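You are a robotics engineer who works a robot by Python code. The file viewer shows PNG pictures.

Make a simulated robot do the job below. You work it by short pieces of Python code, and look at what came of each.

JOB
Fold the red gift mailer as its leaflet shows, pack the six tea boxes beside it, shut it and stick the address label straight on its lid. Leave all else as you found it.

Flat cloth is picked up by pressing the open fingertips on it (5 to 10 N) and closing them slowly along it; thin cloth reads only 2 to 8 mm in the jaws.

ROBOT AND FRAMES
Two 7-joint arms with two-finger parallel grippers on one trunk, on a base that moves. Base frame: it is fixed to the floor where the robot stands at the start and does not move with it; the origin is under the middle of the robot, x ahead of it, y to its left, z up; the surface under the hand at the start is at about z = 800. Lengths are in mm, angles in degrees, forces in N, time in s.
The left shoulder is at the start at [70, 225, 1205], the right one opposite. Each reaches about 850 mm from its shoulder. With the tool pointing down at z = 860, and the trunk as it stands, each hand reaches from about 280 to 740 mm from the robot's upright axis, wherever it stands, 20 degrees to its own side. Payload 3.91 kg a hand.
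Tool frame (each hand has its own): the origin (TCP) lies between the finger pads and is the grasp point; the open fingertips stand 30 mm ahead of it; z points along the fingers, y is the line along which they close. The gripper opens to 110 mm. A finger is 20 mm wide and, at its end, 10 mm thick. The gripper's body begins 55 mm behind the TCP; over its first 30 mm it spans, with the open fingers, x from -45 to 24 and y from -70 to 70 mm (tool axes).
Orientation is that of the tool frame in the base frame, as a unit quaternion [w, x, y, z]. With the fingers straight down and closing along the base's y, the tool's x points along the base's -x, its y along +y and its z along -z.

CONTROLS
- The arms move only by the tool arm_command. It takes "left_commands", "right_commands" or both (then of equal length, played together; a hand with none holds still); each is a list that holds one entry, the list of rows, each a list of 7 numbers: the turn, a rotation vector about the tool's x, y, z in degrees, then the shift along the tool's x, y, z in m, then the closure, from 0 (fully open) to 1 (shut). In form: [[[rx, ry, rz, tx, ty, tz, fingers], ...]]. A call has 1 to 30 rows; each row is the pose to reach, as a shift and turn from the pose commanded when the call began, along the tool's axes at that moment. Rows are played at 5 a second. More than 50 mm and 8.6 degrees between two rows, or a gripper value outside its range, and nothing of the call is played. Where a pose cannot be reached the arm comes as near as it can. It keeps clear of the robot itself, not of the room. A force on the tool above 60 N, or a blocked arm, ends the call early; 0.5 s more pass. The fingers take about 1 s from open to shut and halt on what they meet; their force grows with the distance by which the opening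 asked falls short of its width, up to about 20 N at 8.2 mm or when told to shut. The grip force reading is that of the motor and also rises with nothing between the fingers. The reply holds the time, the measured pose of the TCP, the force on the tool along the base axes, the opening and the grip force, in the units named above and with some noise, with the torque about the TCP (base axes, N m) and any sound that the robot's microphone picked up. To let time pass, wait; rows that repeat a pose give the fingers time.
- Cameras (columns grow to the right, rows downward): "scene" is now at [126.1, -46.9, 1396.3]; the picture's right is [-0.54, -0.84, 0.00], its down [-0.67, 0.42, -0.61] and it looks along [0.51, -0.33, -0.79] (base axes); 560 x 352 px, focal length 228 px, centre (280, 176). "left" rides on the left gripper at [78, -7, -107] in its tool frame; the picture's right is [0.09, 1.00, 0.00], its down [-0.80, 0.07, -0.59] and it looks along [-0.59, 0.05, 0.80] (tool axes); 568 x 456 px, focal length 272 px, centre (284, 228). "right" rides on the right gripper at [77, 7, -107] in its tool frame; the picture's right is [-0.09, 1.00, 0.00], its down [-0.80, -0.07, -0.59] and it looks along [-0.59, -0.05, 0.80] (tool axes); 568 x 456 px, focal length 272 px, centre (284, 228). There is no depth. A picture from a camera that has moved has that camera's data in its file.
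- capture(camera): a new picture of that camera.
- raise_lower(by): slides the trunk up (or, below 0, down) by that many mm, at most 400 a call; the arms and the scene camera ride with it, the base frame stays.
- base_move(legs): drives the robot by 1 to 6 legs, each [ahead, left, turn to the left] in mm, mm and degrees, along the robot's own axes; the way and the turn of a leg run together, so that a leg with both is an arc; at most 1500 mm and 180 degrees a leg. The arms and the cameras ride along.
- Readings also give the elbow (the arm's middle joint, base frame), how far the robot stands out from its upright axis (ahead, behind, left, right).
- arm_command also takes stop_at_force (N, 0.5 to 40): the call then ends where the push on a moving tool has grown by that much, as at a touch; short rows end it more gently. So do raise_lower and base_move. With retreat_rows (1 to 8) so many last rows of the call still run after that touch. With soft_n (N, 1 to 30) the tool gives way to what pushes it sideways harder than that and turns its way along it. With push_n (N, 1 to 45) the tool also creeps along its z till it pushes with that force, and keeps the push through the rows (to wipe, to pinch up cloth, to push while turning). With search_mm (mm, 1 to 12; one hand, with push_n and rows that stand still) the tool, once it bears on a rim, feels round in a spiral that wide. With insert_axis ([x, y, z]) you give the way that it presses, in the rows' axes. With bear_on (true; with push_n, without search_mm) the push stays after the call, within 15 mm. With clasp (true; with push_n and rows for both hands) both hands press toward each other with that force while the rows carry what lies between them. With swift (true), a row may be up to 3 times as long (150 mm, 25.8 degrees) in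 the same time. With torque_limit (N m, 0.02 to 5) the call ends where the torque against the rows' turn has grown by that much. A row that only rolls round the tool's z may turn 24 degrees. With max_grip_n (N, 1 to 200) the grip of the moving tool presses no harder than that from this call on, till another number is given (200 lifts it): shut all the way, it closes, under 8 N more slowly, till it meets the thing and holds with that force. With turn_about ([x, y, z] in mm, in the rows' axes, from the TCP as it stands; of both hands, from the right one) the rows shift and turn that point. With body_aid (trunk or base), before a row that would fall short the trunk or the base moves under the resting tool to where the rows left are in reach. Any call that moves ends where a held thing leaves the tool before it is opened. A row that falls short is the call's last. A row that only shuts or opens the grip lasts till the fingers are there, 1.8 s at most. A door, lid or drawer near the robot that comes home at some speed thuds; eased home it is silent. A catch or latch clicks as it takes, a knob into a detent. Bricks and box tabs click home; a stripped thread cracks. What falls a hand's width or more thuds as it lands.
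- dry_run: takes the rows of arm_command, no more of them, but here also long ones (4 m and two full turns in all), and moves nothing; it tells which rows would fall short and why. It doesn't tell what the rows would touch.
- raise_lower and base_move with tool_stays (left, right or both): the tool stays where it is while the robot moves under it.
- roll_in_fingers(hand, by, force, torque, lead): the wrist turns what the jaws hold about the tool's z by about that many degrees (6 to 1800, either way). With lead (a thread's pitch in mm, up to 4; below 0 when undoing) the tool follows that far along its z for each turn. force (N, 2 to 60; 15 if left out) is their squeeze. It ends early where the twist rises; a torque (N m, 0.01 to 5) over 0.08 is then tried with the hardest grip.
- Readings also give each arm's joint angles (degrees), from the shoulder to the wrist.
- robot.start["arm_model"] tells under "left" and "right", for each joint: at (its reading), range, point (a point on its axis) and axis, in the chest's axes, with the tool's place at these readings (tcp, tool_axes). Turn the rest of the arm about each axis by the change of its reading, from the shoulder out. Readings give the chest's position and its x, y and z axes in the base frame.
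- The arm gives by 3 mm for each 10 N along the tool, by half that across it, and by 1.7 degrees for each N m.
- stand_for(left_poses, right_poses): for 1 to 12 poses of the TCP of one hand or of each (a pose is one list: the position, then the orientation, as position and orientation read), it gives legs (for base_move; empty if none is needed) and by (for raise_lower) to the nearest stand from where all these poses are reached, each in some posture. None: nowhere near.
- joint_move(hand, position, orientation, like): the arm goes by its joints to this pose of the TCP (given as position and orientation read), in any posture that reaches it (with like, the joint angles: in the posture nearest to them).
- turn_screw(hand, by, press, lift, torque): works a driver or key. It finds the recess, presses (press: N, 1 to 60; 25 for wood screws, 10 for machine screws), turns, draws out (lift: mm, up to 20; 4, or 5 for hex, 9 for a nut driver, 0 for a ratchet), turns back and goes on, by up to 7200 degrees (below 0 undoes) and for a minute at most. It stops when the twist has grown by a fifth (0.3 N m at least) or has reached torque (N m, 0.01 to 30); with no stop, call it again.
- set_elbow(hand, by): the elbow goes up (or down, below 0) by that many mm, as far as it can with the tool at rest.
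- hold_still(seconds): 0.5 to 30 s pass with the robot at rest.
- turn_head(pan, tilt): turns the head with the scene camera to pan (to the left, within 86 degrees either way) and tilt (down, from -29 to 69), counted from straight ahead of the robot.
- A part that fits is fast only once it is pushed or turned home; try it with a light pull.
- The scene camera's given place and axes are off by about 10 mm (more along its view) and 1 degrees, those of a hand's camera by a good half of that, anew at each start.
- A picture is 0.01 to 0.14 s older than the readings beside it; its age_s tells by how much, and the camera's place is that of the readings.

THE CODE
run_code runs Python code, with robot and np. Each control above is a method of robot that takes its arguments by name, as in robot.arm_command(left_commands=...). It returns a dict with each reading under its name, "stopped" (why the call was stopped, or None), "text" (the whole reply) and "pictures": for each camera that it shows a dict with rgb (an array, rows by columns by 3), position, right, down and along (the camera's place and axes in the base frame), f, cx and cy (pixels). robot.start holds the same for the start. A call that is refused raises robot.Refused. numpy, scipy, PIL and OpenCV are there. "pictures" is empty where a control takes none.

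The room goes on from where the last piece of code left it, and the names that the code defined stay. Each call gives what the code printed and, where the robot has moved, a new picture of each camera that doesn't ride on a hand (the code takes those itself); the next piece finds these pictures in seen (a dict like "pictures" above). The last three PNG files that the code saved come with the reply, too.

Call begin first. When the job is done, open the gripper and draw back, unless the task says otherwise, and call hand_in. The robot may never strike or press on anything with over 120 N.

Request:
begin()

```text
The code runs in /workdir/runs/start0.
clock: 0.0
left_position: [492.2, 62.9, 1105.4]
left_orientation: [0.0, 0.0, 1.0, 0.001]
left_ft_force: [-0.2, -0.4, -0.2]
left_wrist_torque: [0.01, -0.02, -0.01]
left_finger_gap: 109.9
left_grip_force: 0.1
left_joint angles: [126.6, 17.5, -109.4, 89.1, -83.7, 34.7, 157.5]
left_elbow: [308.1, 295.6, 1374.2]
right_position: [380.0, -342.3, 1012.9]
right_orientation: [0.0, 0.0, 1.0, 0.0]
right_ft_force: [-0.4, 0.3, 0.3]
right_wrist_torque: [0.03, -0.01, 0.02]
right_finger_gap: 109.9
right_grip_force: 0.0
right_joint angles: [-16.2, 119.7, 17.4, 124.2, -72.1, 22.5, 136.6]
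right_elbow: [130.8, -483.0, 1347.5]
trunk travel left (down, up): [-700.0, 240.0]
robot x, y, heading: [-5.2, 1.2, -0.1]
stands out: [542.0, 265.0, 368.0, 565.0]
chest position: [4.6, -0.7, 1203.8]
chest axes: [[1.0, 0.0, -0.0037], [0.0, 1.0, 0.0013], [0.0037, -0.0013, 1.0]]
head pan, tilt: [-32.4, 52.4]
at 0 s; pictures: scene
```

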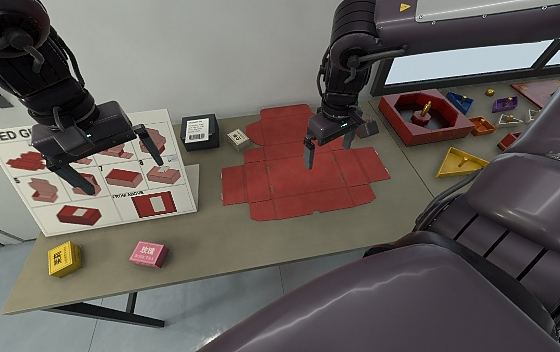

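```python
from PIL import Image
import json
print({k:v for k,v in robot.start.items() if k not in('pictures','text')})
def save(p,name,s=2):
    im=Image.fromarray(np.asarray(p['rgb']).astype(np.uint8))
    im=im.resize((im.width*s,im.height*s),Image.LANCZOS); im.save(name)
for c in ['left','right','scene']:
    r=robot.capture(camera=c)
    p=r['pictures'][c]
    print({k:v for k,v in p.items() if k!='rgb'})
    save(p,c+'.png',2 if c!='scene' else 3)
```

```text
{'stopped': None, 'clock': 0.0, 'left_position': [492.2, 62.9, 1105.4], 'left_orientation': [0.0, 0.0, 1.0, 0.001], 'left_ft_force': [-0.2, -0.4, -0.2], 'left_wrist_torque': [0.01, -0.02, -0.01], 'left_finger_gap': 109.9, 'left_grip_force': 0.1, 'left_joint angles': [126.6, 17.5, -109.4, 89.1, -83.7, 34.7, 157.5], 'left_elbow': [308.1, 295.6, 1374.2], 'right_position': [380.0, -342.3, 1012.9], 'right_orientation': [0.0, 0.0, 1.0, 0.0], 'right_ft_force': [-0.4, 0.3, 0.3], 'right_wrist_torque': [0.03, -0.01, 0.02], 'right_finger_gap': 109.9, 'right_grip_force': 0.0, 'right_joint angles': [-16.2, 119.7, 17.4, 124.2, -72.1, 22.5, 136.6], 'right_elbow': [130.8, -483.0, 1347.5], 'trunk travel left (down, up)': [-700.0, 240.0], 'robot x, y, heading': [-5.2, 1.2, -0.1], 'stands out': [542.0, 265.0, 368.0, 565.0], 'chest position': [4.6, -0.7, 1203.8], 'chest axes': [[1.0, 0.0, -0.0037], [0.0, 1.0, 0.0013], [0.0037, -0.0013, 1.0]], 'head pan, tilt': [-32.4, 52.4], 'arm_model': {'left': {'at': [126.64, 17.5, -109.42, 89.12, -83.7, 34.66, 157.55], 'range': [[-66.0, 170.0], [-23.0, 147.0], [-147.0, 147.0], [2.0, 144.0], [-84.0, 84.0], [-115.0, 115.0], [-172.0, 172.0]], 'point': [[65.5, 156.6, 0.2], [65.5, 226.6, 0.1], [134.2, 253.8, 51.6], [303.0, 299.1, 169.7], [443.0, 50.3, 156.6], [482.8, 66.5, 95.2], [483.1, 66.4, 40.2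]], 'axis': [[0.0, -1.0, 0.0013], [-0.5997, 0.0011, 0.8002], [-0.7632, -0.3014, -0.5716], [0.4856, 0.316, -0.8151], [-0.7566, -0.3151, -0.5729], [-0.382, 0.9242, -0.0039], [-0.0063, 0.0016, 1.0]], 'slides': [False, False, False, False, False, False, False], 'tcp': [484.0, 66.2, -94.8], 'tool_axes': [[-1.0, -0.0001, -0.0063], [-0.0001, 1.0, -0.0016], [0.0063, -0.0016, -1.0]]}, 'right': {'at': [-16.19, 119.74, 17.41, 124.22, -72.12, 22.5, 136.61], 'range': [[-66.0, 170.0], [-23.0, 147.0], [-147.0, 147.0], [2.0, 144.0], [-84.0, 84.0], [-115.0, 115.0], [-172.0, 172.0]], 'point': [[65.5, -153.4, 0.6], [65.5, -223.4, 0.7], [77.8, -301.5, 43.8], [126.3, -480.7, 143.9], [350.8, -319.3, 72.0], [372.1, -339.1, 2.8], [372.5, -339.2, -52.2]], 'axis': [[0.0, -1.0, 0.0013], [-0.9614, 0.0004, 0.2753], [0.1365, -0.8677, 0.4781], [-0.0596, 0.4745, 0.8782], [0.669, -0.634, 0.388], [0.6868, 0.7269, 0.0035], [0.0065, -0.0014, -1.0]], 'slides': [False, False, False, False, False, False, False], 'tcp': [373.4, -339.4, -187.2], 'tool_axes': [[-1.0, -0.0002, -0.0065], [-0.0002, 1.0, -0.0014], [0.0065, -0.0014, -1.0]]}}}
{'position': array([ 416. ,   55.7, 1212.1]), 'right': array([-0.0889,  0.996 ,  0.0016]), 'down': array([0.8013, 0.0706, 0.594 ]), 'along': array([ 0.5916,  0.0541, -0.8044]), 'f': 272.4, 'cx': 284.0, 'cy': 228.0, 'age_s': 0.04}
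{'position': array([ 303.9, -334.4, 1120.6]), 'right': array([8.760e-02, 9.961e-01, 9.000e-04]), 'down': array([ 0.8016, -0.071 ,  0.5935]), 'along': array([ 0.5913, -0.0512, -0.8048]), 'f': 272.4, 'cx': 284.0, 'cy': 228.0, 'age_s': 0.018}
{'position': array([ 126.1,  -46.9, 1396.3]), 'right': array([-5.352e-01, -8.447e-01,  8.000e-04]), 'down': array([-0.6712,  0.4247, -0.6076]), 'along': array([ 0.5129, -0.3258, -0.7942]), 'f': 228.3, 'cx': 280.0, 'cy': 176.0, 'age_s': 0.033}
at 0 s; pictures: left.png, right.png, scene.png
```

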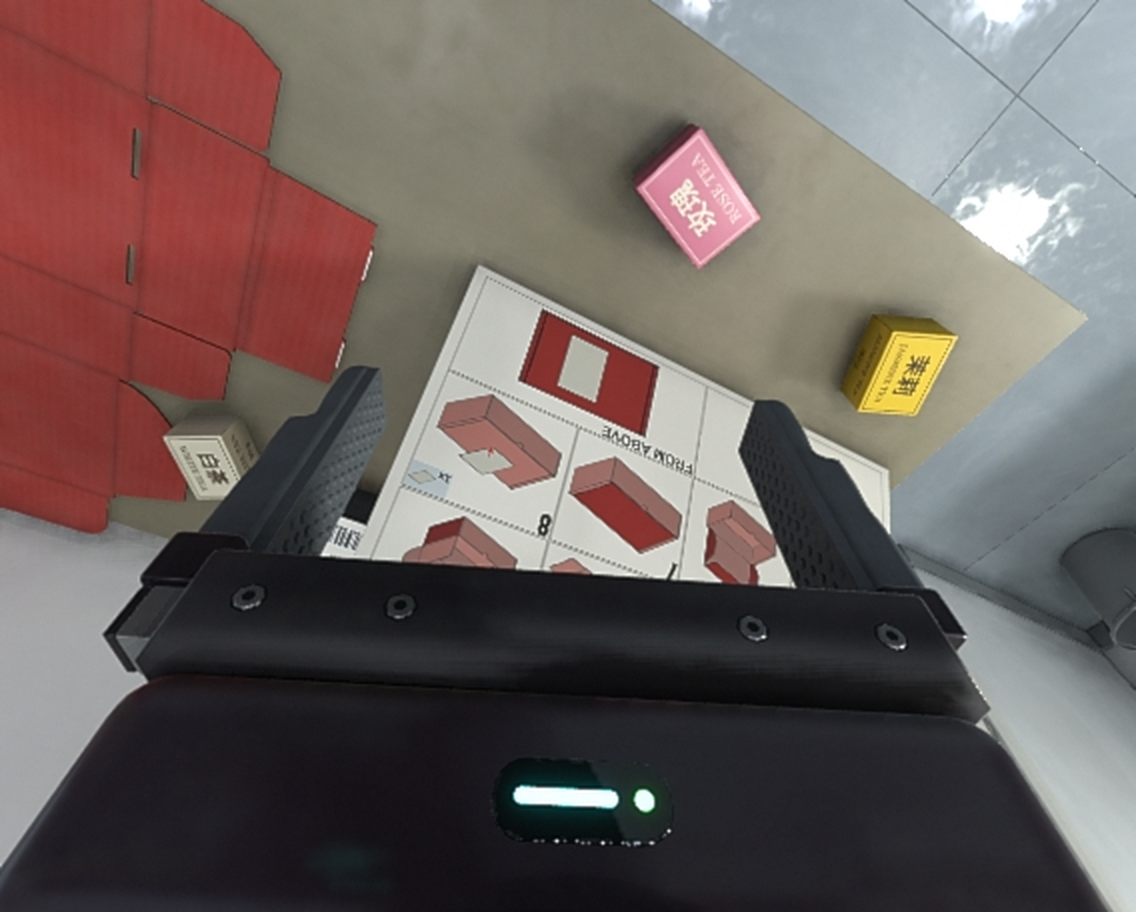

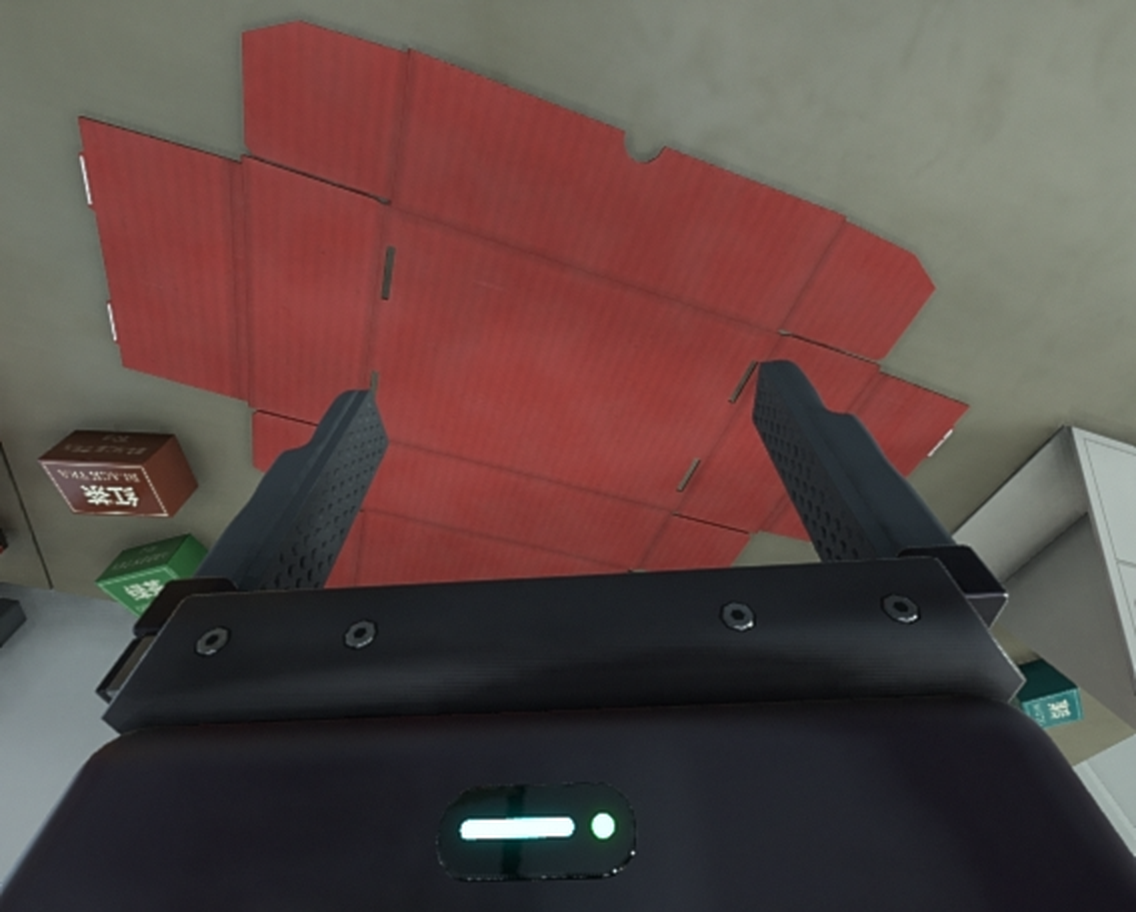

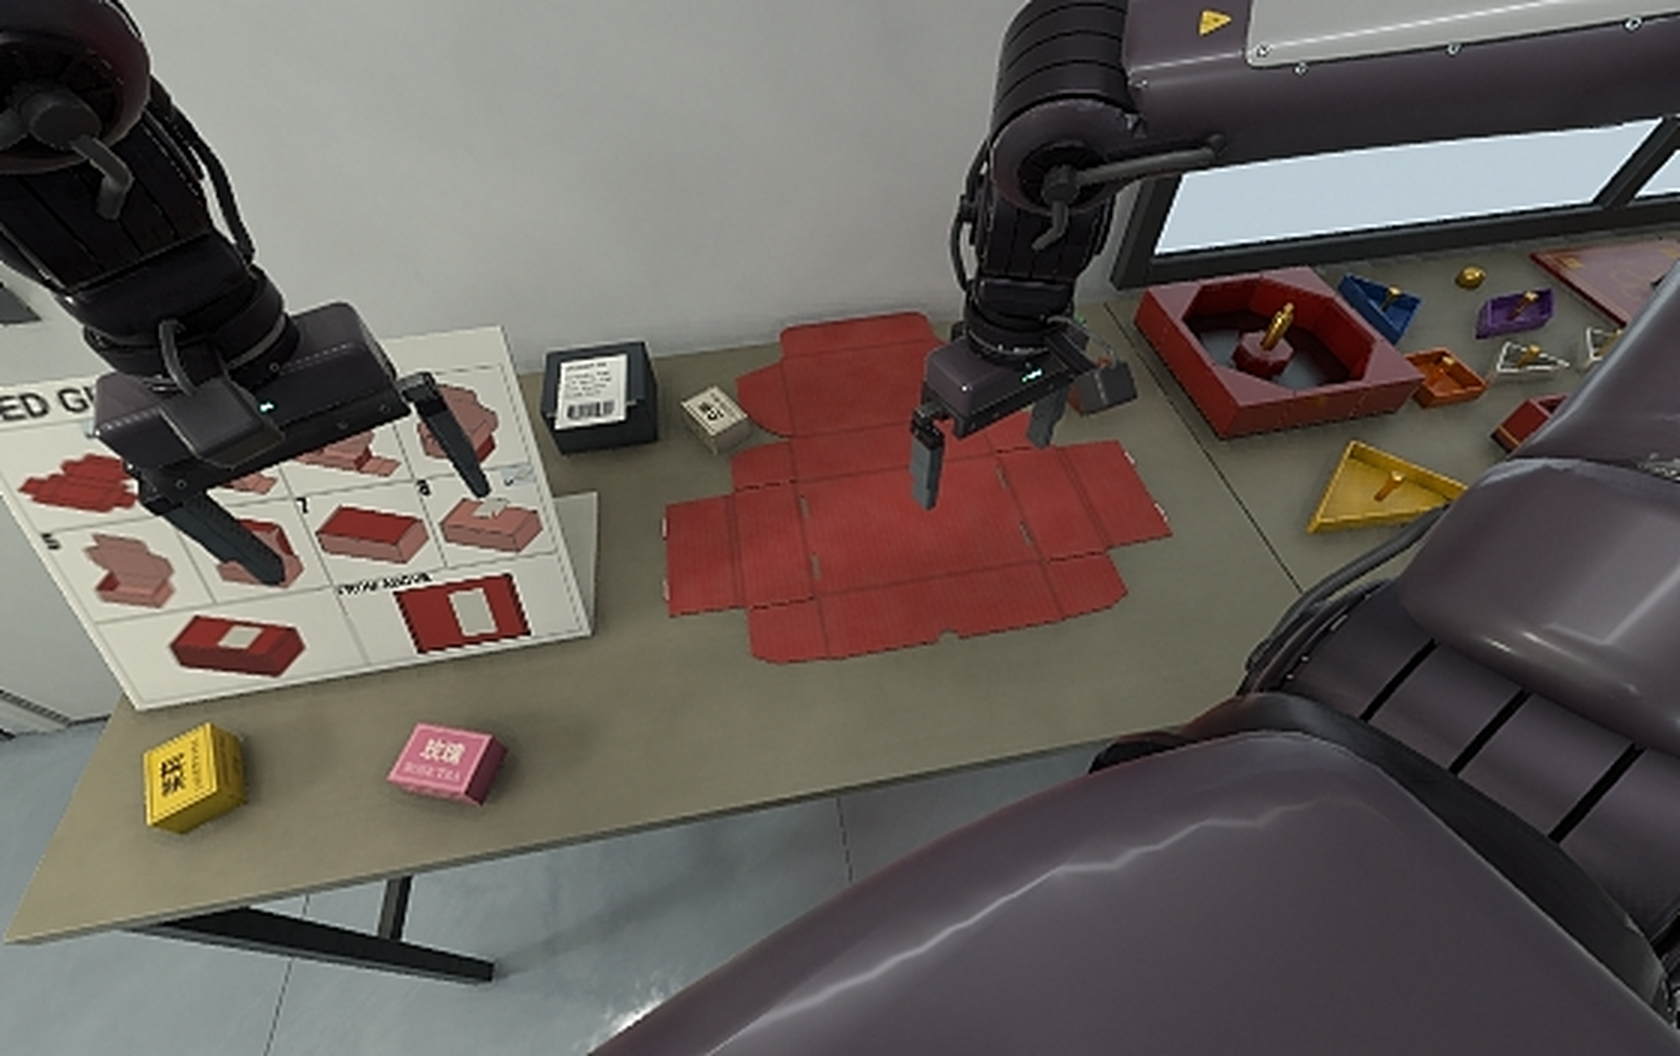

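```python
from scipy.spatial.transform import Rotation as Rot, Slerp
import cv2, time
np.set_printoptions(precision=1,suppress=True,linewidth=160)
def q2R(q): return Rot.from_quat([q[1],q[2],q[3],q[0]]).as_matrix()
def R2q(R):
    q=Rot.from_matrix(R).as_quat(); return [float(q[3]),float(q[0]),float(q[1]),float(q[2])]
def ray(p,u,v):
    d=np.array(p['along'])+np.array(p['right'])*(u-p['cx'])/p['f']+np.array(p['down'])*(v-p['cy'])/p['f']
    return np.array(p['position'],float),d/np.linalg.norm(d)
def bp(p,u,v,z=800,s=1):
    if s!=1: u=(u+0.5)/s-0.5; v=(v+0.5)/s-0.5
    o,d=ray(p,u,v); return o+d*(z-o[2])/d[2]
def proj(p,X):
    X=np.atleast_2d(X)-np.array(p['position']); z=X@np.array(p['along'])
    return np.stack([p['cx']+p['f']*(X@np.array(p['right']))/z,p['cy']+p['f']*(X@np.array(p['down']))/z],1)
P={}
for c in ['left','right','scene']:
    P[c]=robot.capture(camera=c)['pictures'][c]
sc=P['scene']
for n,(u,v,z) in dict(tabFL=(5,943,800),tabFR=(1190,715,800),leafBL=(138,708,800),leafBR=(592,636,800),leafback=(598,492,800),
   mFL=(822,657,800),mFR=(1062,621,800),bFL=(815,598,800),bFR=(1040,560,800),bBL=(797,485,800),bBR=(995,450,800),lidL=(783,330,800),lidR=(925,313,800),
   yellow=(185,770,835),pink=(443,757,835),white=(712,410,835),label=(592,390,850),tabBack=(700,345,800),seam1=(1105,305,800),seam2=(1298,588,800)).items():
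    print(n,bp(sc,u,v,z,3))
rp=P['right']
for n,(u,v) in dict(bFR=(388,203),bFL=(782,333),bBL=(675,514),frontR=(408,50),frontL=(845,218),tipRF=(80,117),tipRB=(122,367),tipLF=(968,405)).items():
    print(n,bp(rp,u,v,800,2))
```

```text
tabFL [516.2 446.6 800. ]
tabFR [ 162.1 -445.5  800. ]
leafBL [680.5 360.8 800. ]
leafBR [530.1 -15.  800. ]
leafback [704.7 -85.3 800. ]
mFL [ 390.4 -193.4  800. ]
mFR [ 296.4 -415.6  800. ]
bFL [ 450.7 -221.8  800. ]
bFR [ 363.5 -447.6  800. ]
bBL [ 592.3 -282.8  800. ]
bBR [ 513.2 -512.1  800. ]
lidL [ 853.2 -411.5  800. ]
lidR [ 778.3 -604.5  800. ]
yellow [565.3 305.1 835. ]
pink [464.2 125.6 835. ]
white [ 721.3 -242.9  835. ]
label [ 812.8 -132.3  850. ]
tabBack [ 885.2 -298.2  800. ]
seam1 [ 653.2 -838.7  800. ]
seam2 [ 195.2 -648.   800. ]
bFR [ 360.  -437.6  800. ]
bFL [ 455.5 -213.1  800. ]
bBL [ 603.3 -275.6  800. ]
frontR [ 295.5 -409.3  800. ]
frontL [ 389.7 -188.2  800. ]
tipRF [ 307.5 -579.9  800. ]
tipRB [ 441.6 -638.3  800. ]
tipLF [520.  -78.8 800. ]
at 0 s; pictures: none, as the robot has not moved
```

```python
last=robot.hold_still(seconds=0.5)
GR={'left':0.0,'right':0.0}
def upd(r):
    global last
    if r.get('left_position') is not None: last=r
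    return r
def pose(h): return np.array(last[h+'_position'],float), q2R(last[h+'_orientation'])
def Rz(a): return Rot.from_euler('z',a,degrees=True).as_matrix()
def Rx(a): return Rot.from_euler('x',a,degrees=True).as_matrix()
def Ry(a): return Rot.from_euler('y',a,degrees=True).as_matrix()
DOWN=np.diag([-1.,1,-1])
def g2c(gap): return float(np.clip(1-gap/110,0,1))
def interp(h,wps,step,rstep,ns=None):
    p0,R0=pose(h); g0=GR[h]; out=[]; nn=[]
    for i,w in enumerate(wps):
        p1=p0 if w[0] is None else np.array(w[0],float); R1=R0 if (len(w)<2 or w[1] is None) else w[1]; g1=g0 if (len(w)<3 or w[2] is None) else w[2]
        rv=Rot.from_matrix(R0.T@R1).as_rotvec()
        n=max(1,int(np.ceil(np.linalg.norm(p1-p0)/step)),int(np.ceil(np.degrees(np.linalg.norm(rv))/rstep)))
        nn.append(n)
        if ns is not None: n=ns[i]
        for k in range(1,n+1):
            t=k/n; out.append((p0+(p1-p0)*t,R0@Rot.from_rotvec(rv*t).as_matrix(),g0+(g1-g0)*t))
        p0,R0,g0=p1,R1,g1
    return out,nn
def torows(h,seq):
    p0,R0=pose(h)
    return [[*map(float,np.degrees(Rot.from_matrix(R0.T@R).as_rotvec())),*map(float,R0.T@(p-p0)/1000),float(np.clip(g,0,1))] for p,R,g in seq]
def st(r=None):
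    r=r or last
    for h in('left','right'):
        print(' ',h,np.array(r[h+'_position']),'F',r[h+'_ft_force'],'gap',r[h+'_finger_gap'],'gf',r[h+'_grip_force'],'q',np.round(r[h+'_joint angles']))
def extra(r):
    keys=('clock','left_','right_','trunk travel','robot x','stands out','chest','head pan')
    t=[l for l in r['text'].split('\n') if not l.startswith(keys) and l.strip()]
    return ' | '.join(t)
def move(L=None,R=None,step=30,rstep=7,dry=False,quiet=False,**kw):
    W={h:w for h,w in(('left',L),('right',R)) if w is not None}
    nn={h:interp(h,w,step,rstep)[1] for h,w in W.items()}
    if len(W)==2 and len(L)==len(R):
        ns=list(np.maximum(nn['left'],nn['right'])); seq={h:interp(h,w,step,rstep,ns)[0] for h,w in W.items()}
    else:
        seq={h:interp(h,w,step,rstep)[0] for h,w in W.items()}
    N=max(len(s) for s in seq.values())
    for h in seq: seq[h]+= [seq[h][-1]]*(N-len(seq[h]))
    if dry:
        idx=np.unique(np.round(np.linspace(0,N-1,min(N,30))).astype(int))
        r=robot.dry_run(**{h+'_commands':[torows(h,[seq[h][i] for i in idx])] for h in seq}); print(r['text']); return r
    i=0
    while i<N:
        r=upd(robot.arm_command(**{h+'_commands':[torows(h,seq[h][i:i+30])] for h in seq},**kw))
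        for h in seq: GR[h]=float(seq[h][i:i+30][-1][2])
        e=extra(r)
        if e and not quiet: print('  >',e)
        if r['stopped']: 
            print('  STOP:',r['stopped']); break
        i+=30
    else:
        for h in seq:
            p,Rr=pose(h); d=np.linalg.norm(p-seq[h][-1][0]); a=np.degrees(np.linalg.norm(Rot.from_matrix(Rr.T@seq[h][-1][1]).as_rotvec()))
            if d>3 or a>2: print('  off target',h,round(d,1),round(a,1))
    return r
def cap(c,name=None,s=2,rot=False,crop=None):
    p=robot.capture(camera=c)['pictures'][c]; P[c]=p
    if name is not False:
        a=np.asarray(p['rgb']).astype(np.uint8)
        if crop: a=a[crop[1]:crop[3],crop[0]:crop[2]]
        if rot: a=a[::-1,::-1]
        im=Image.fromarray(a); im.resize((im.width*s,im.height*s),Image.LANCZOS).save(name or c+'.png')
    return p
print(last['text'])
# leaflet normal direction (yaw -22). tool tilted forward by 40 deg
Rl=Rz(-22)@Ry(-45)@DOWN
print(Rl)
move(L=[([560,200,1130],Rl)],dry=True)
```

```text
clock: 0.5
left_position: [491.8, 62.8, 1105.9]
left_orientation: [0.0, 0.0, 1.0, 0.001]
left_ft_force: [-0.7, -0.7, 0.3]
left_mean force: [-0.31, 0.12, -0.36]
left_wrist_torque: [0.0, 0.01, 0.0]
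left_finger_gap: 109.9
left_grip_force: 0.0
left_joint angles: [126.7, 17.4, -109.4, 89.1, -83.8, 34.8, 157.5]
left_elbow: [308.1, 295.6, 1374.2]
right_position: [379.6, -342.1, 1013.0]
right_orientation: [-0.001, 0.0, 1.0, 0.0]
right_ft_force: [-0.5, 0.5, -0.1]
right_mean force: [0.3, 0.61, -0.03]
right_wrist_torque: [0.07, -0.06, 0.0]
right_finger_gap: 109.9
right_grip_force: 0.1
right_joint angles: [-16.1, 119.7, 17.4, 124.3, -72.2, 22.6, 136.6]
right_elbow: [130.1, -482.0, 1348.9]
trunk travel left (down, up): [-700.0, 240.0]
robot x, y, heading: [-5.2, 1.2, -0.1]
stands out: [542.0, 265.0, 367.0, 566.0]
chest position: [4.5, -0.8, 1203.8]
chest axes: [[1.0, 0.0, -0.0037], [0.0, 1.0, 0.0014], [0.0037, -0.0014, 1.0]]
head pan, tilt: [-32.4, 52.4]
[[-0.7  0.4  0.7]
 [ 0.3  0.9 -0.3]
 [-0.7  0.  -0.7]]
every row is in reach
at 1 s; pictures: scene
```

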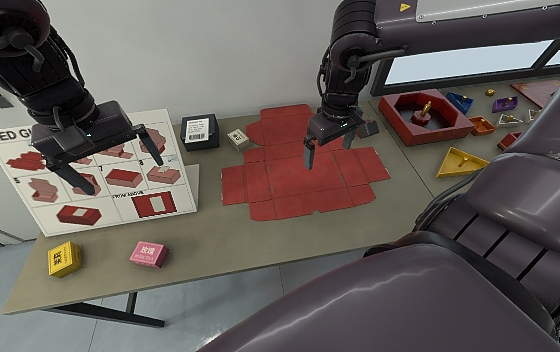

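```python
w=np.array([0.375,0.927,0]); 
o,d=ray(sc,500/3,327/3); t=((np.array([530,-15,800])-o)@w)/(d@w); top=o+t*d; print(top)
print(bp(P['left'],478,266,800,2),bp(P['left'],890,470,800,2),bp(P['left'],1085,317,800,2))
```

```text
[ 650.2  -63.6 1065.2]
[548.8   0.3 800. ] [708.1 392.  800. ] [546.4 478.7 800. ]
at 1 s; pictures: none, as the robot has not moved
```

```python
move(L=[([540,215,1090],Rl),([570,205,1050],Rl)])
cap('left',rot=True,s=3,crop=(0,0,568,300)); st()
```

```text
> left joints allow a turn about the tool's z of: [290.0, -50.0]
  left [ 570.5  205.1 1049.6] F [-0.4, 1.0, -0.7] gap 109.9 gf 0.0 q [ 123.   63. -122.  117.  -43.  -11.  119.]
  right [ 380.4 -341.  1014.4] F [0.1, 0.0, -0.1] gap 109.9 gf 0.1 q [-16. 120.  17. 124. -72.  23. 136.]
at 3 s; pictures: scene, left.png
```

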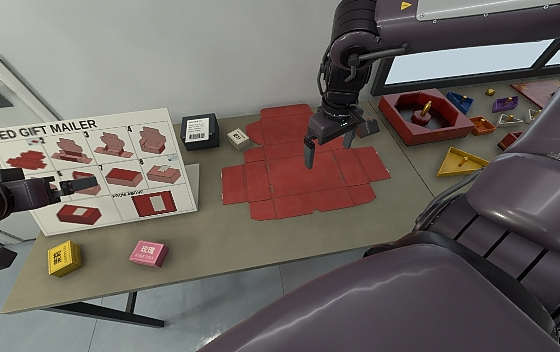

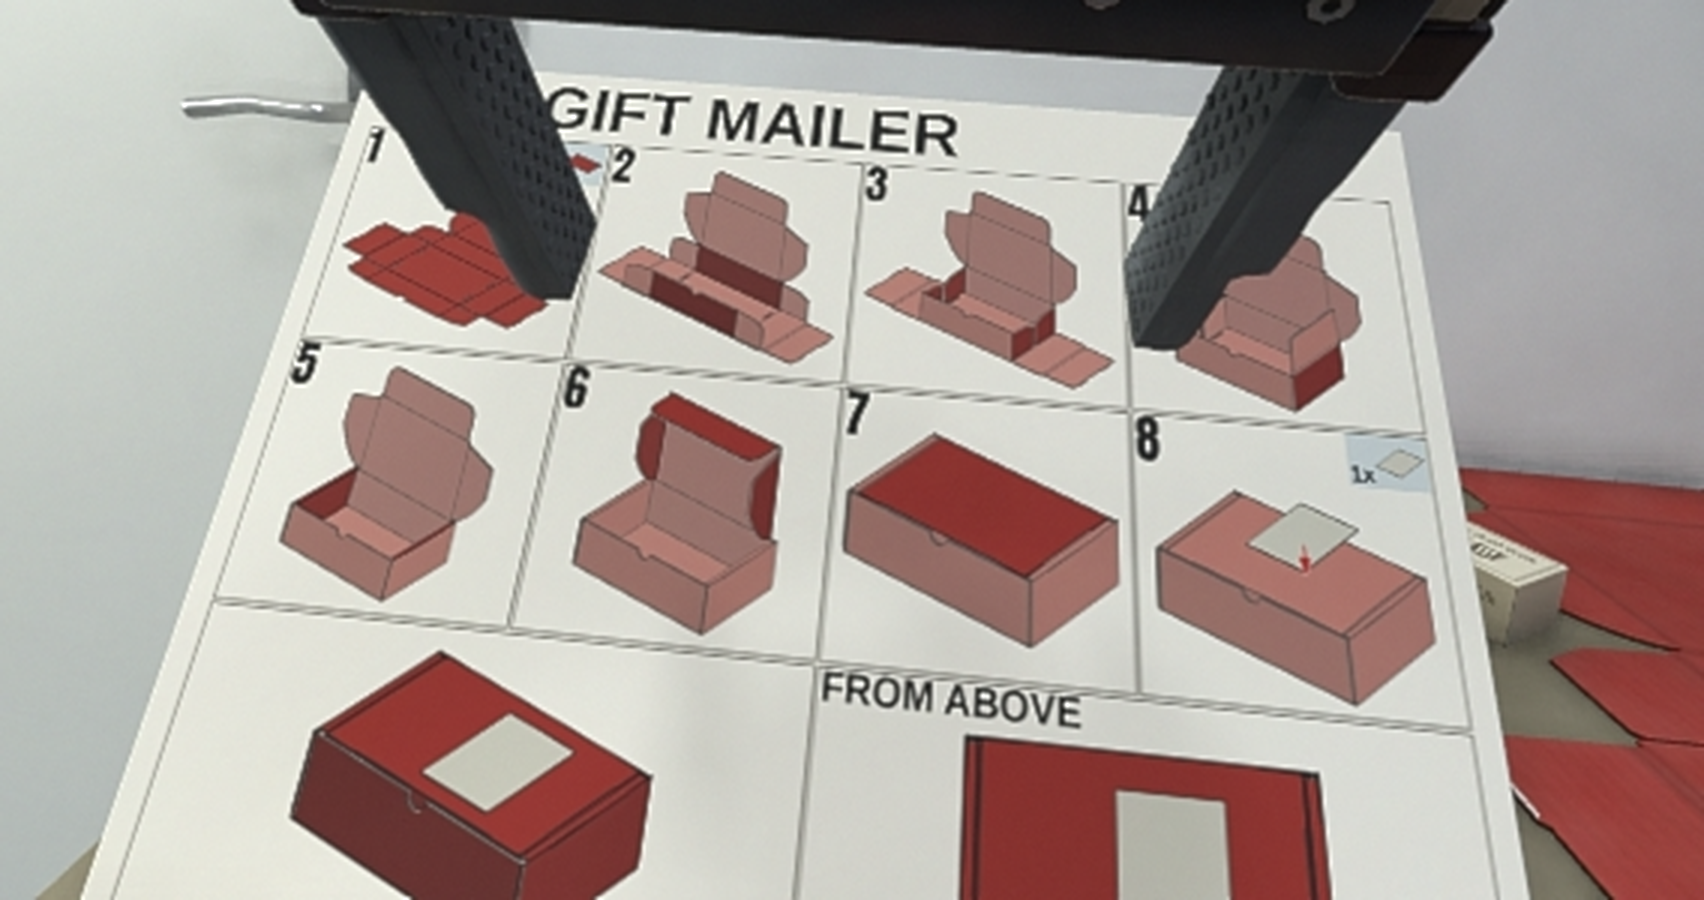

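```python
n=np.array([0.927,-0.375,0])
move(L=[(np.array([570,205,1030]),Rl)])
pl0=cap('left','a.png',rot=True,s=3,crop=(0,0,568,300))
b=np.array([570,205,1120])+n*70
move(L=[([570,205,1120],Rl),(b+w*70,Rl)])
cap('left','b.png',rot=True,s=3,crop=(0,0,568,300))
move(L=[(b-w*110,Rl)])
cap('left','c.png',rot=True,s=3,crop=(0,0,568,300)); st()
```

```text
> left joints allow a turn about the tool's z of: [290.0, -60.0]
  > left joints allow a turn about the tool's z of: [290.0, -70.0]
  > left joints allow a turn about the tool's z of: [320.0, -40.0]
  off target left 3.7 0.2
  left [ 592.2   76.7 1123.4] F [0.0, -0.3, 0.0] gap 109.9 gf 0.1 q [ 125.   38. -112.  108.  -52.   -8.  140.]
  right [ 380.9 -342.6 1014.4] F [-0.2, -0.5, 0.1] gap 109.9 gf 0.0 q [-16. 120.  17. 124. -72.  23. 136.]
at 8 s; pictures: scene, a.png, b.png, c.png
```

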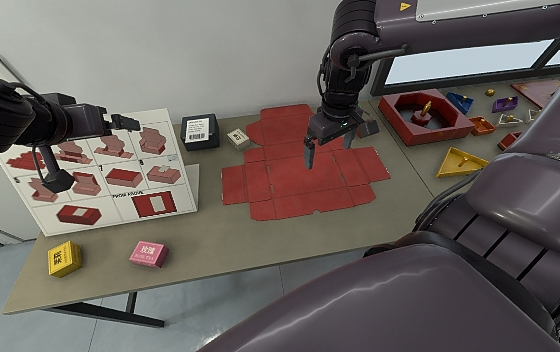

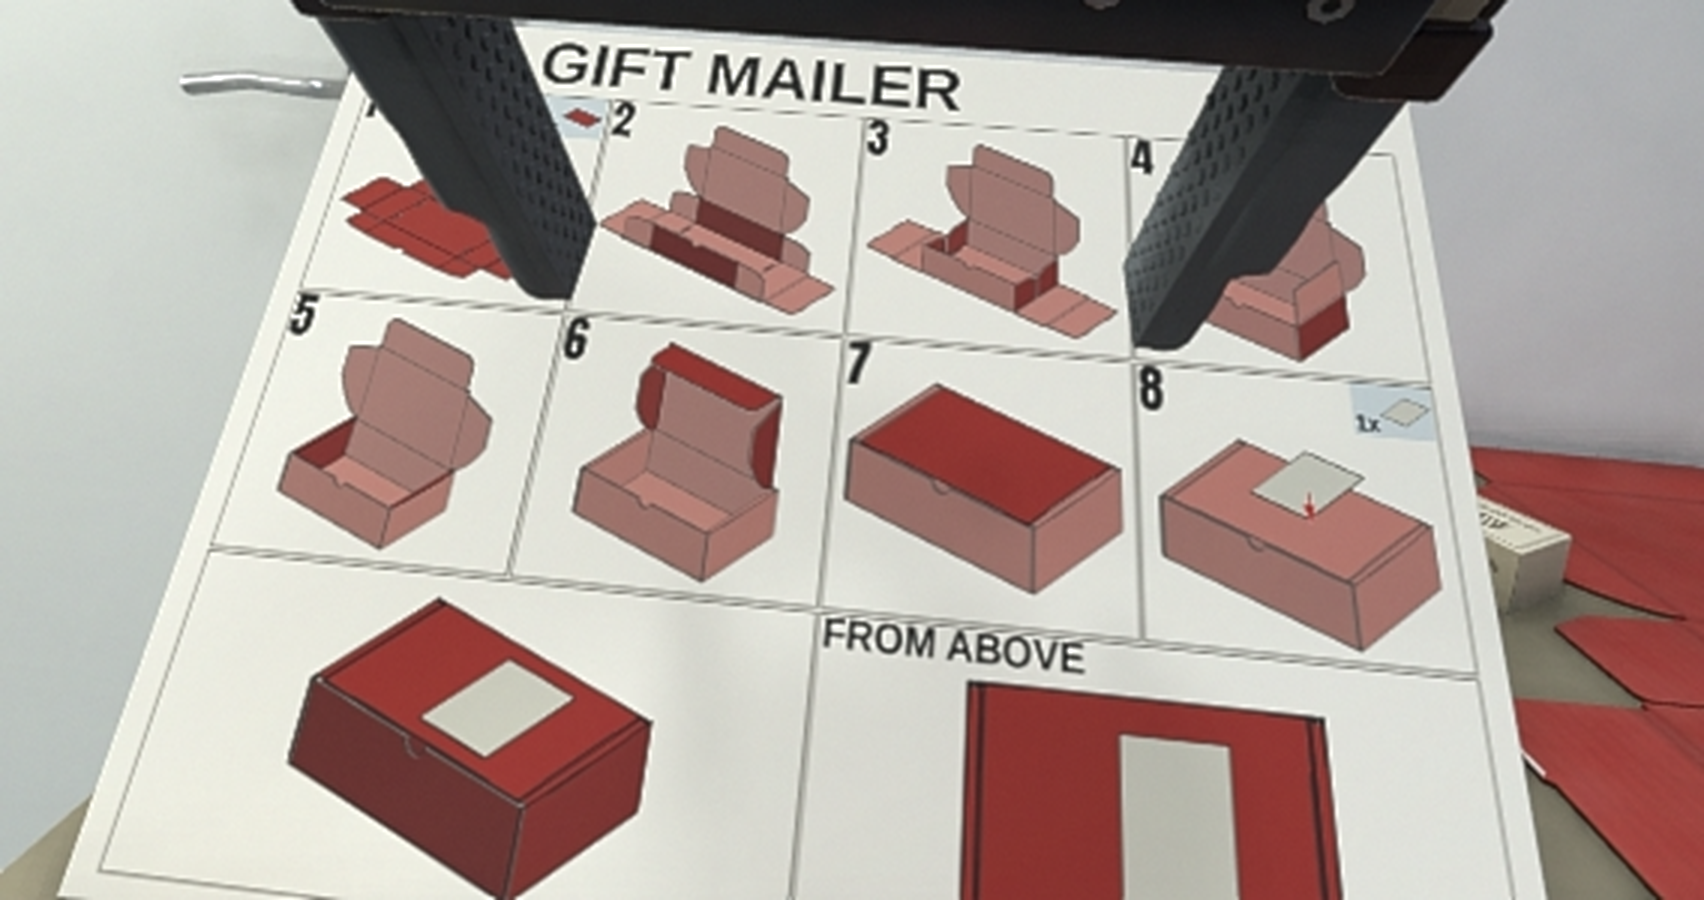

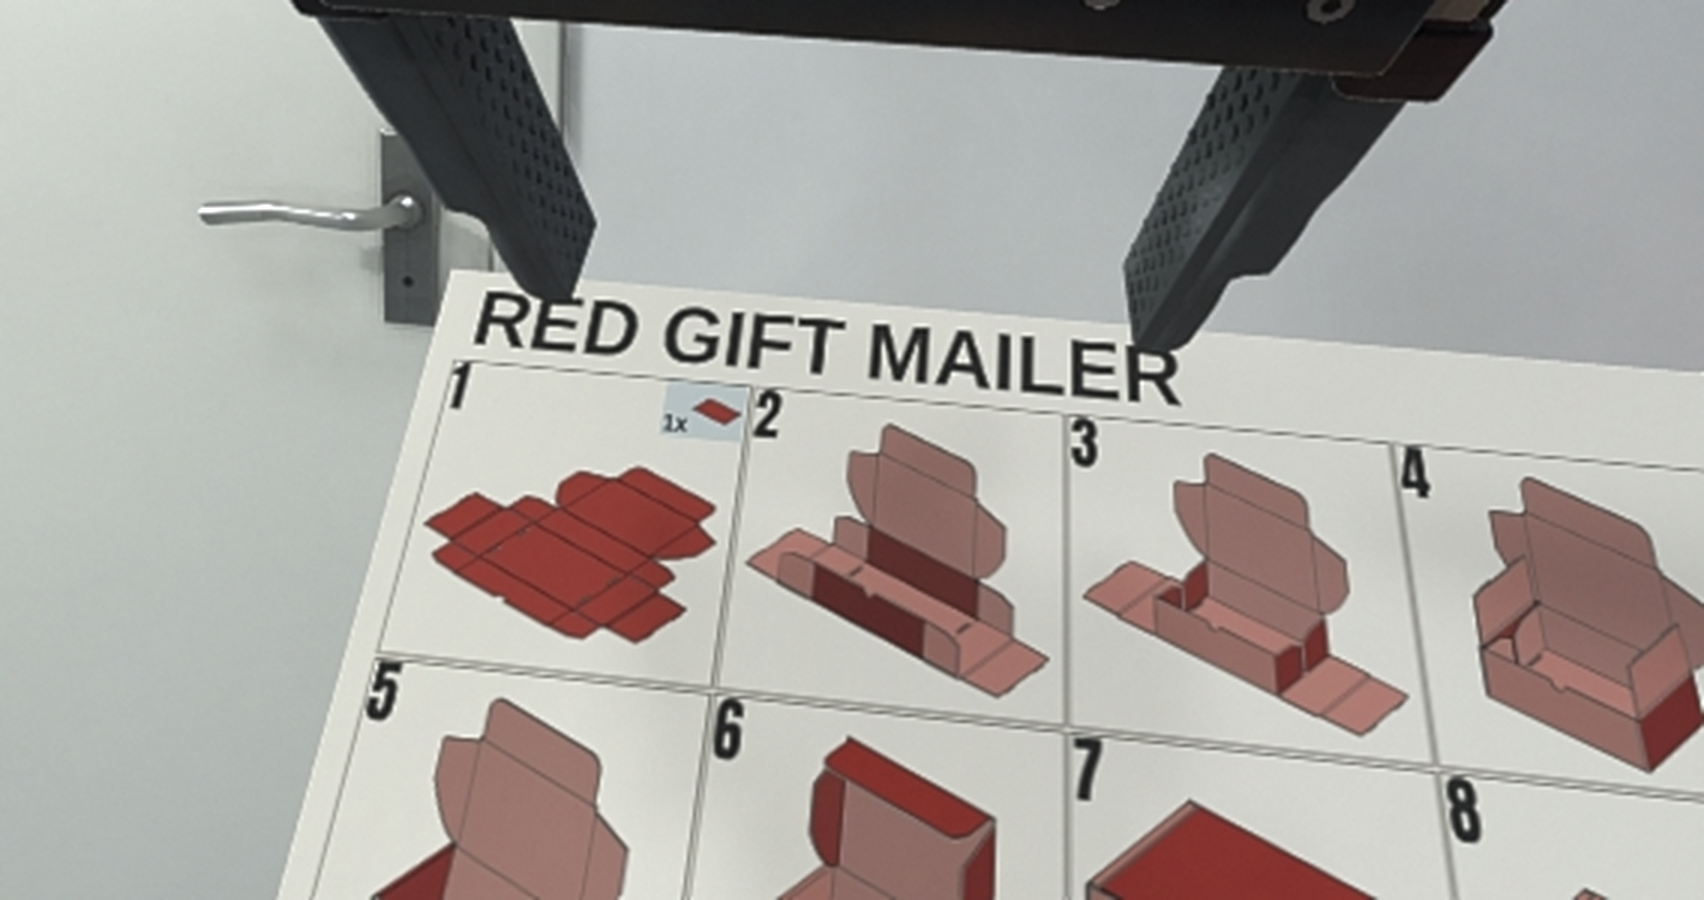

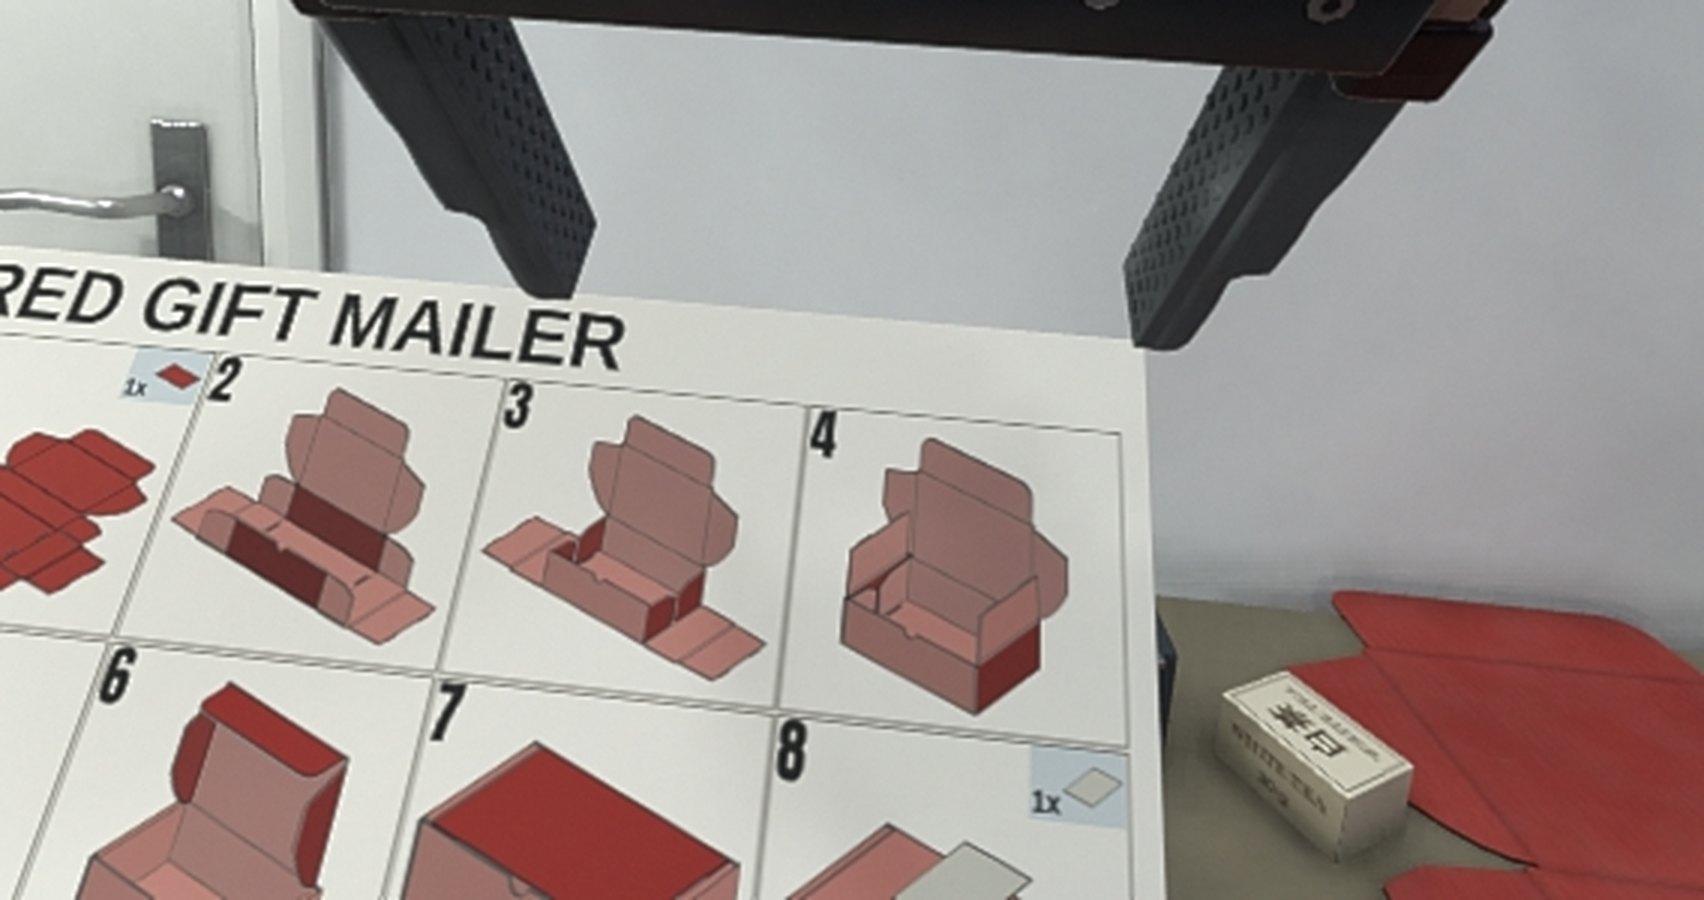

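```python
b=np.array([570,205,1120])
Rl2=Rz(-22)@Ry(-35)@DOWN
move(L=[(b-w*110,Rl),(np.array([570,205,1000])-w*110+n*10,Rl2)])
pl1=cap('left','a.png',rot=True,s=3,crop=(0,0,568,300)); st()
```

```text
> left joints allow a turn about the tool's z of: [320.0, -40.0]
  left [536.4  98.9 997.9] F [0.1, 0.4, -0.3] gap 109.9 gf 0.0 q [ 117.   41. -118.  116.  -50.  -14.  140.]
  right [ 380.9 -342.8 1014.3] F [-0.1, 0.2, 0.5] gap 109.9 gf 0.0 q [-16. 120.  17. 124. -72.  22. 136.]
at 10 s; pictures: scene, a.png
```

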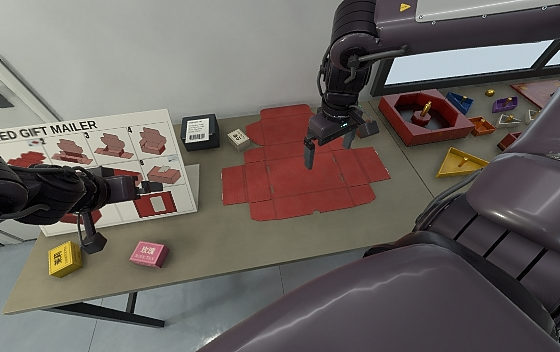

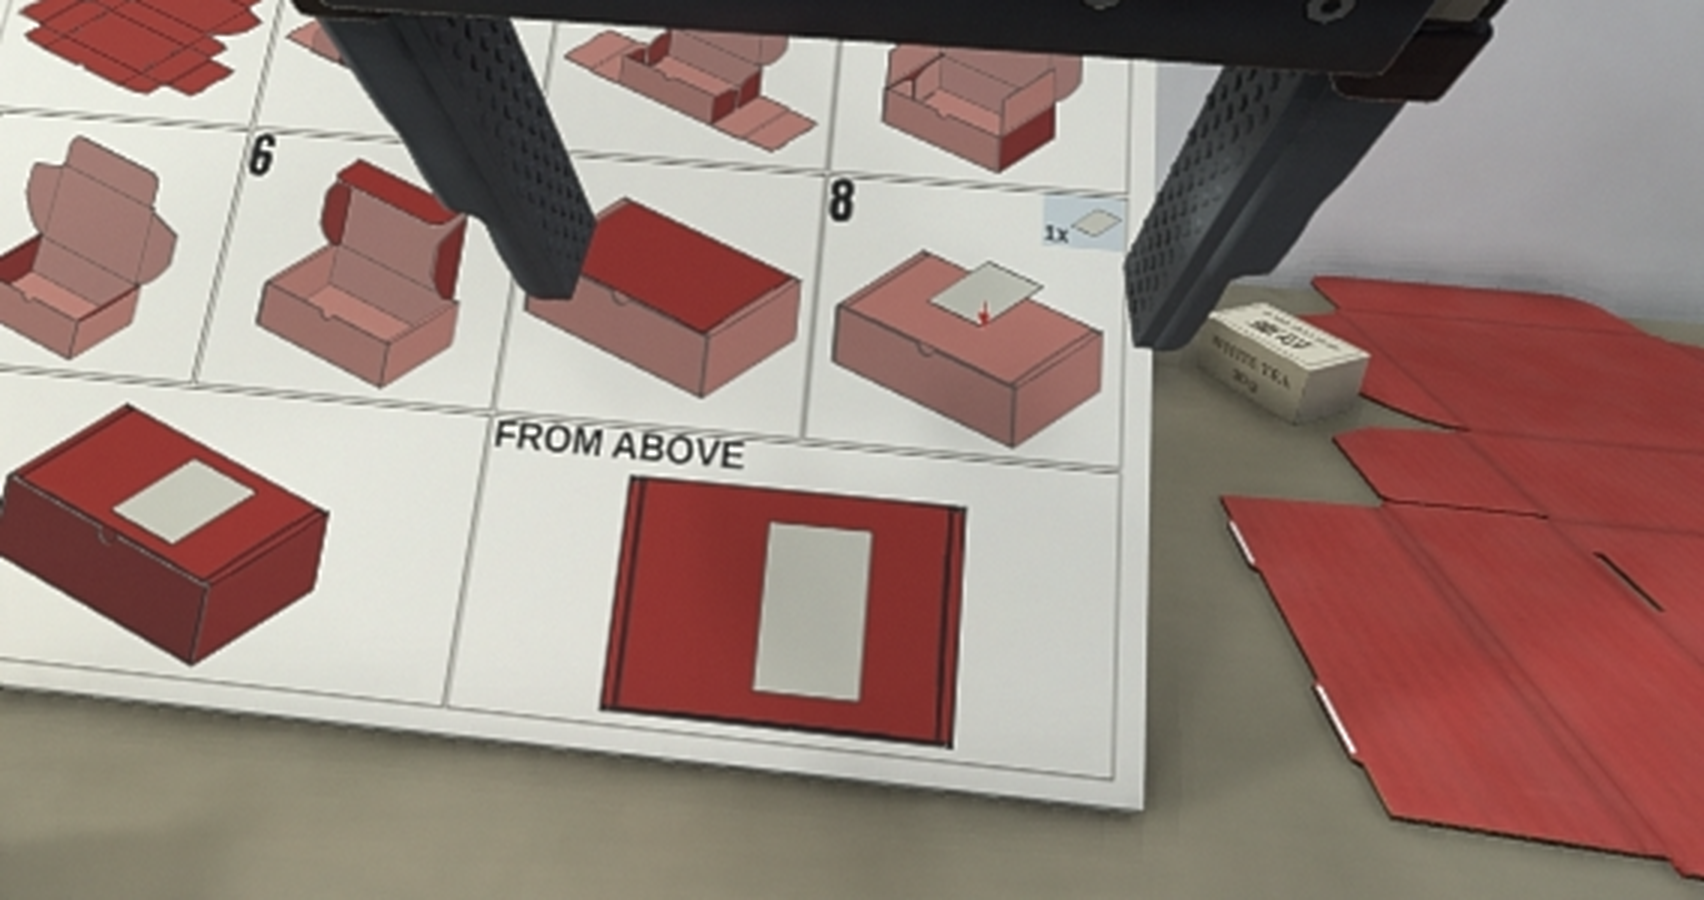

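```python
H=cv2.getPerspectiveTransform(np.float32([[631,477],[965,508],[952,747],[601,709]]),np.float32([[0,1],[1,1],[1,0],[0,0]]))
print(np.round(cv2.perspectiveTransform(np.float32([[[768,521],[872,531],[859,702],[752,690],[644,478],[951,506]]]),H)[0]*1000))
Rd=Rz(-22)@DOWN
move(L=[([480,130,1080],Rl2),([400,170,1080],Rd)])
r=upd(robot.turn_head(pan=-70,tilt=50)); cap('scene','a.png',s=3)
r=upd(robot.turn_head(pan=-20,tilt=45)); cap('scene','b.png',s=3)
r=upd(robot.turn_head(pan=30,tilt=60)); cap('scene','c.png',s=2)
print(last['stands out'])
```

```text
[[ 425.  862.]
 [ 733.  861.]
 [ 732.  140.]
 [ 426.  143.]
 [  40. 1001.]
 [ 959. 1003.]]
  > left joints allow a turn about the tool's z of: [320.0, -30.0]
[448.0, 265.0, 485.0, 564.0]
at 17 s; pictures: scene, a.png, b.png, c.png
```

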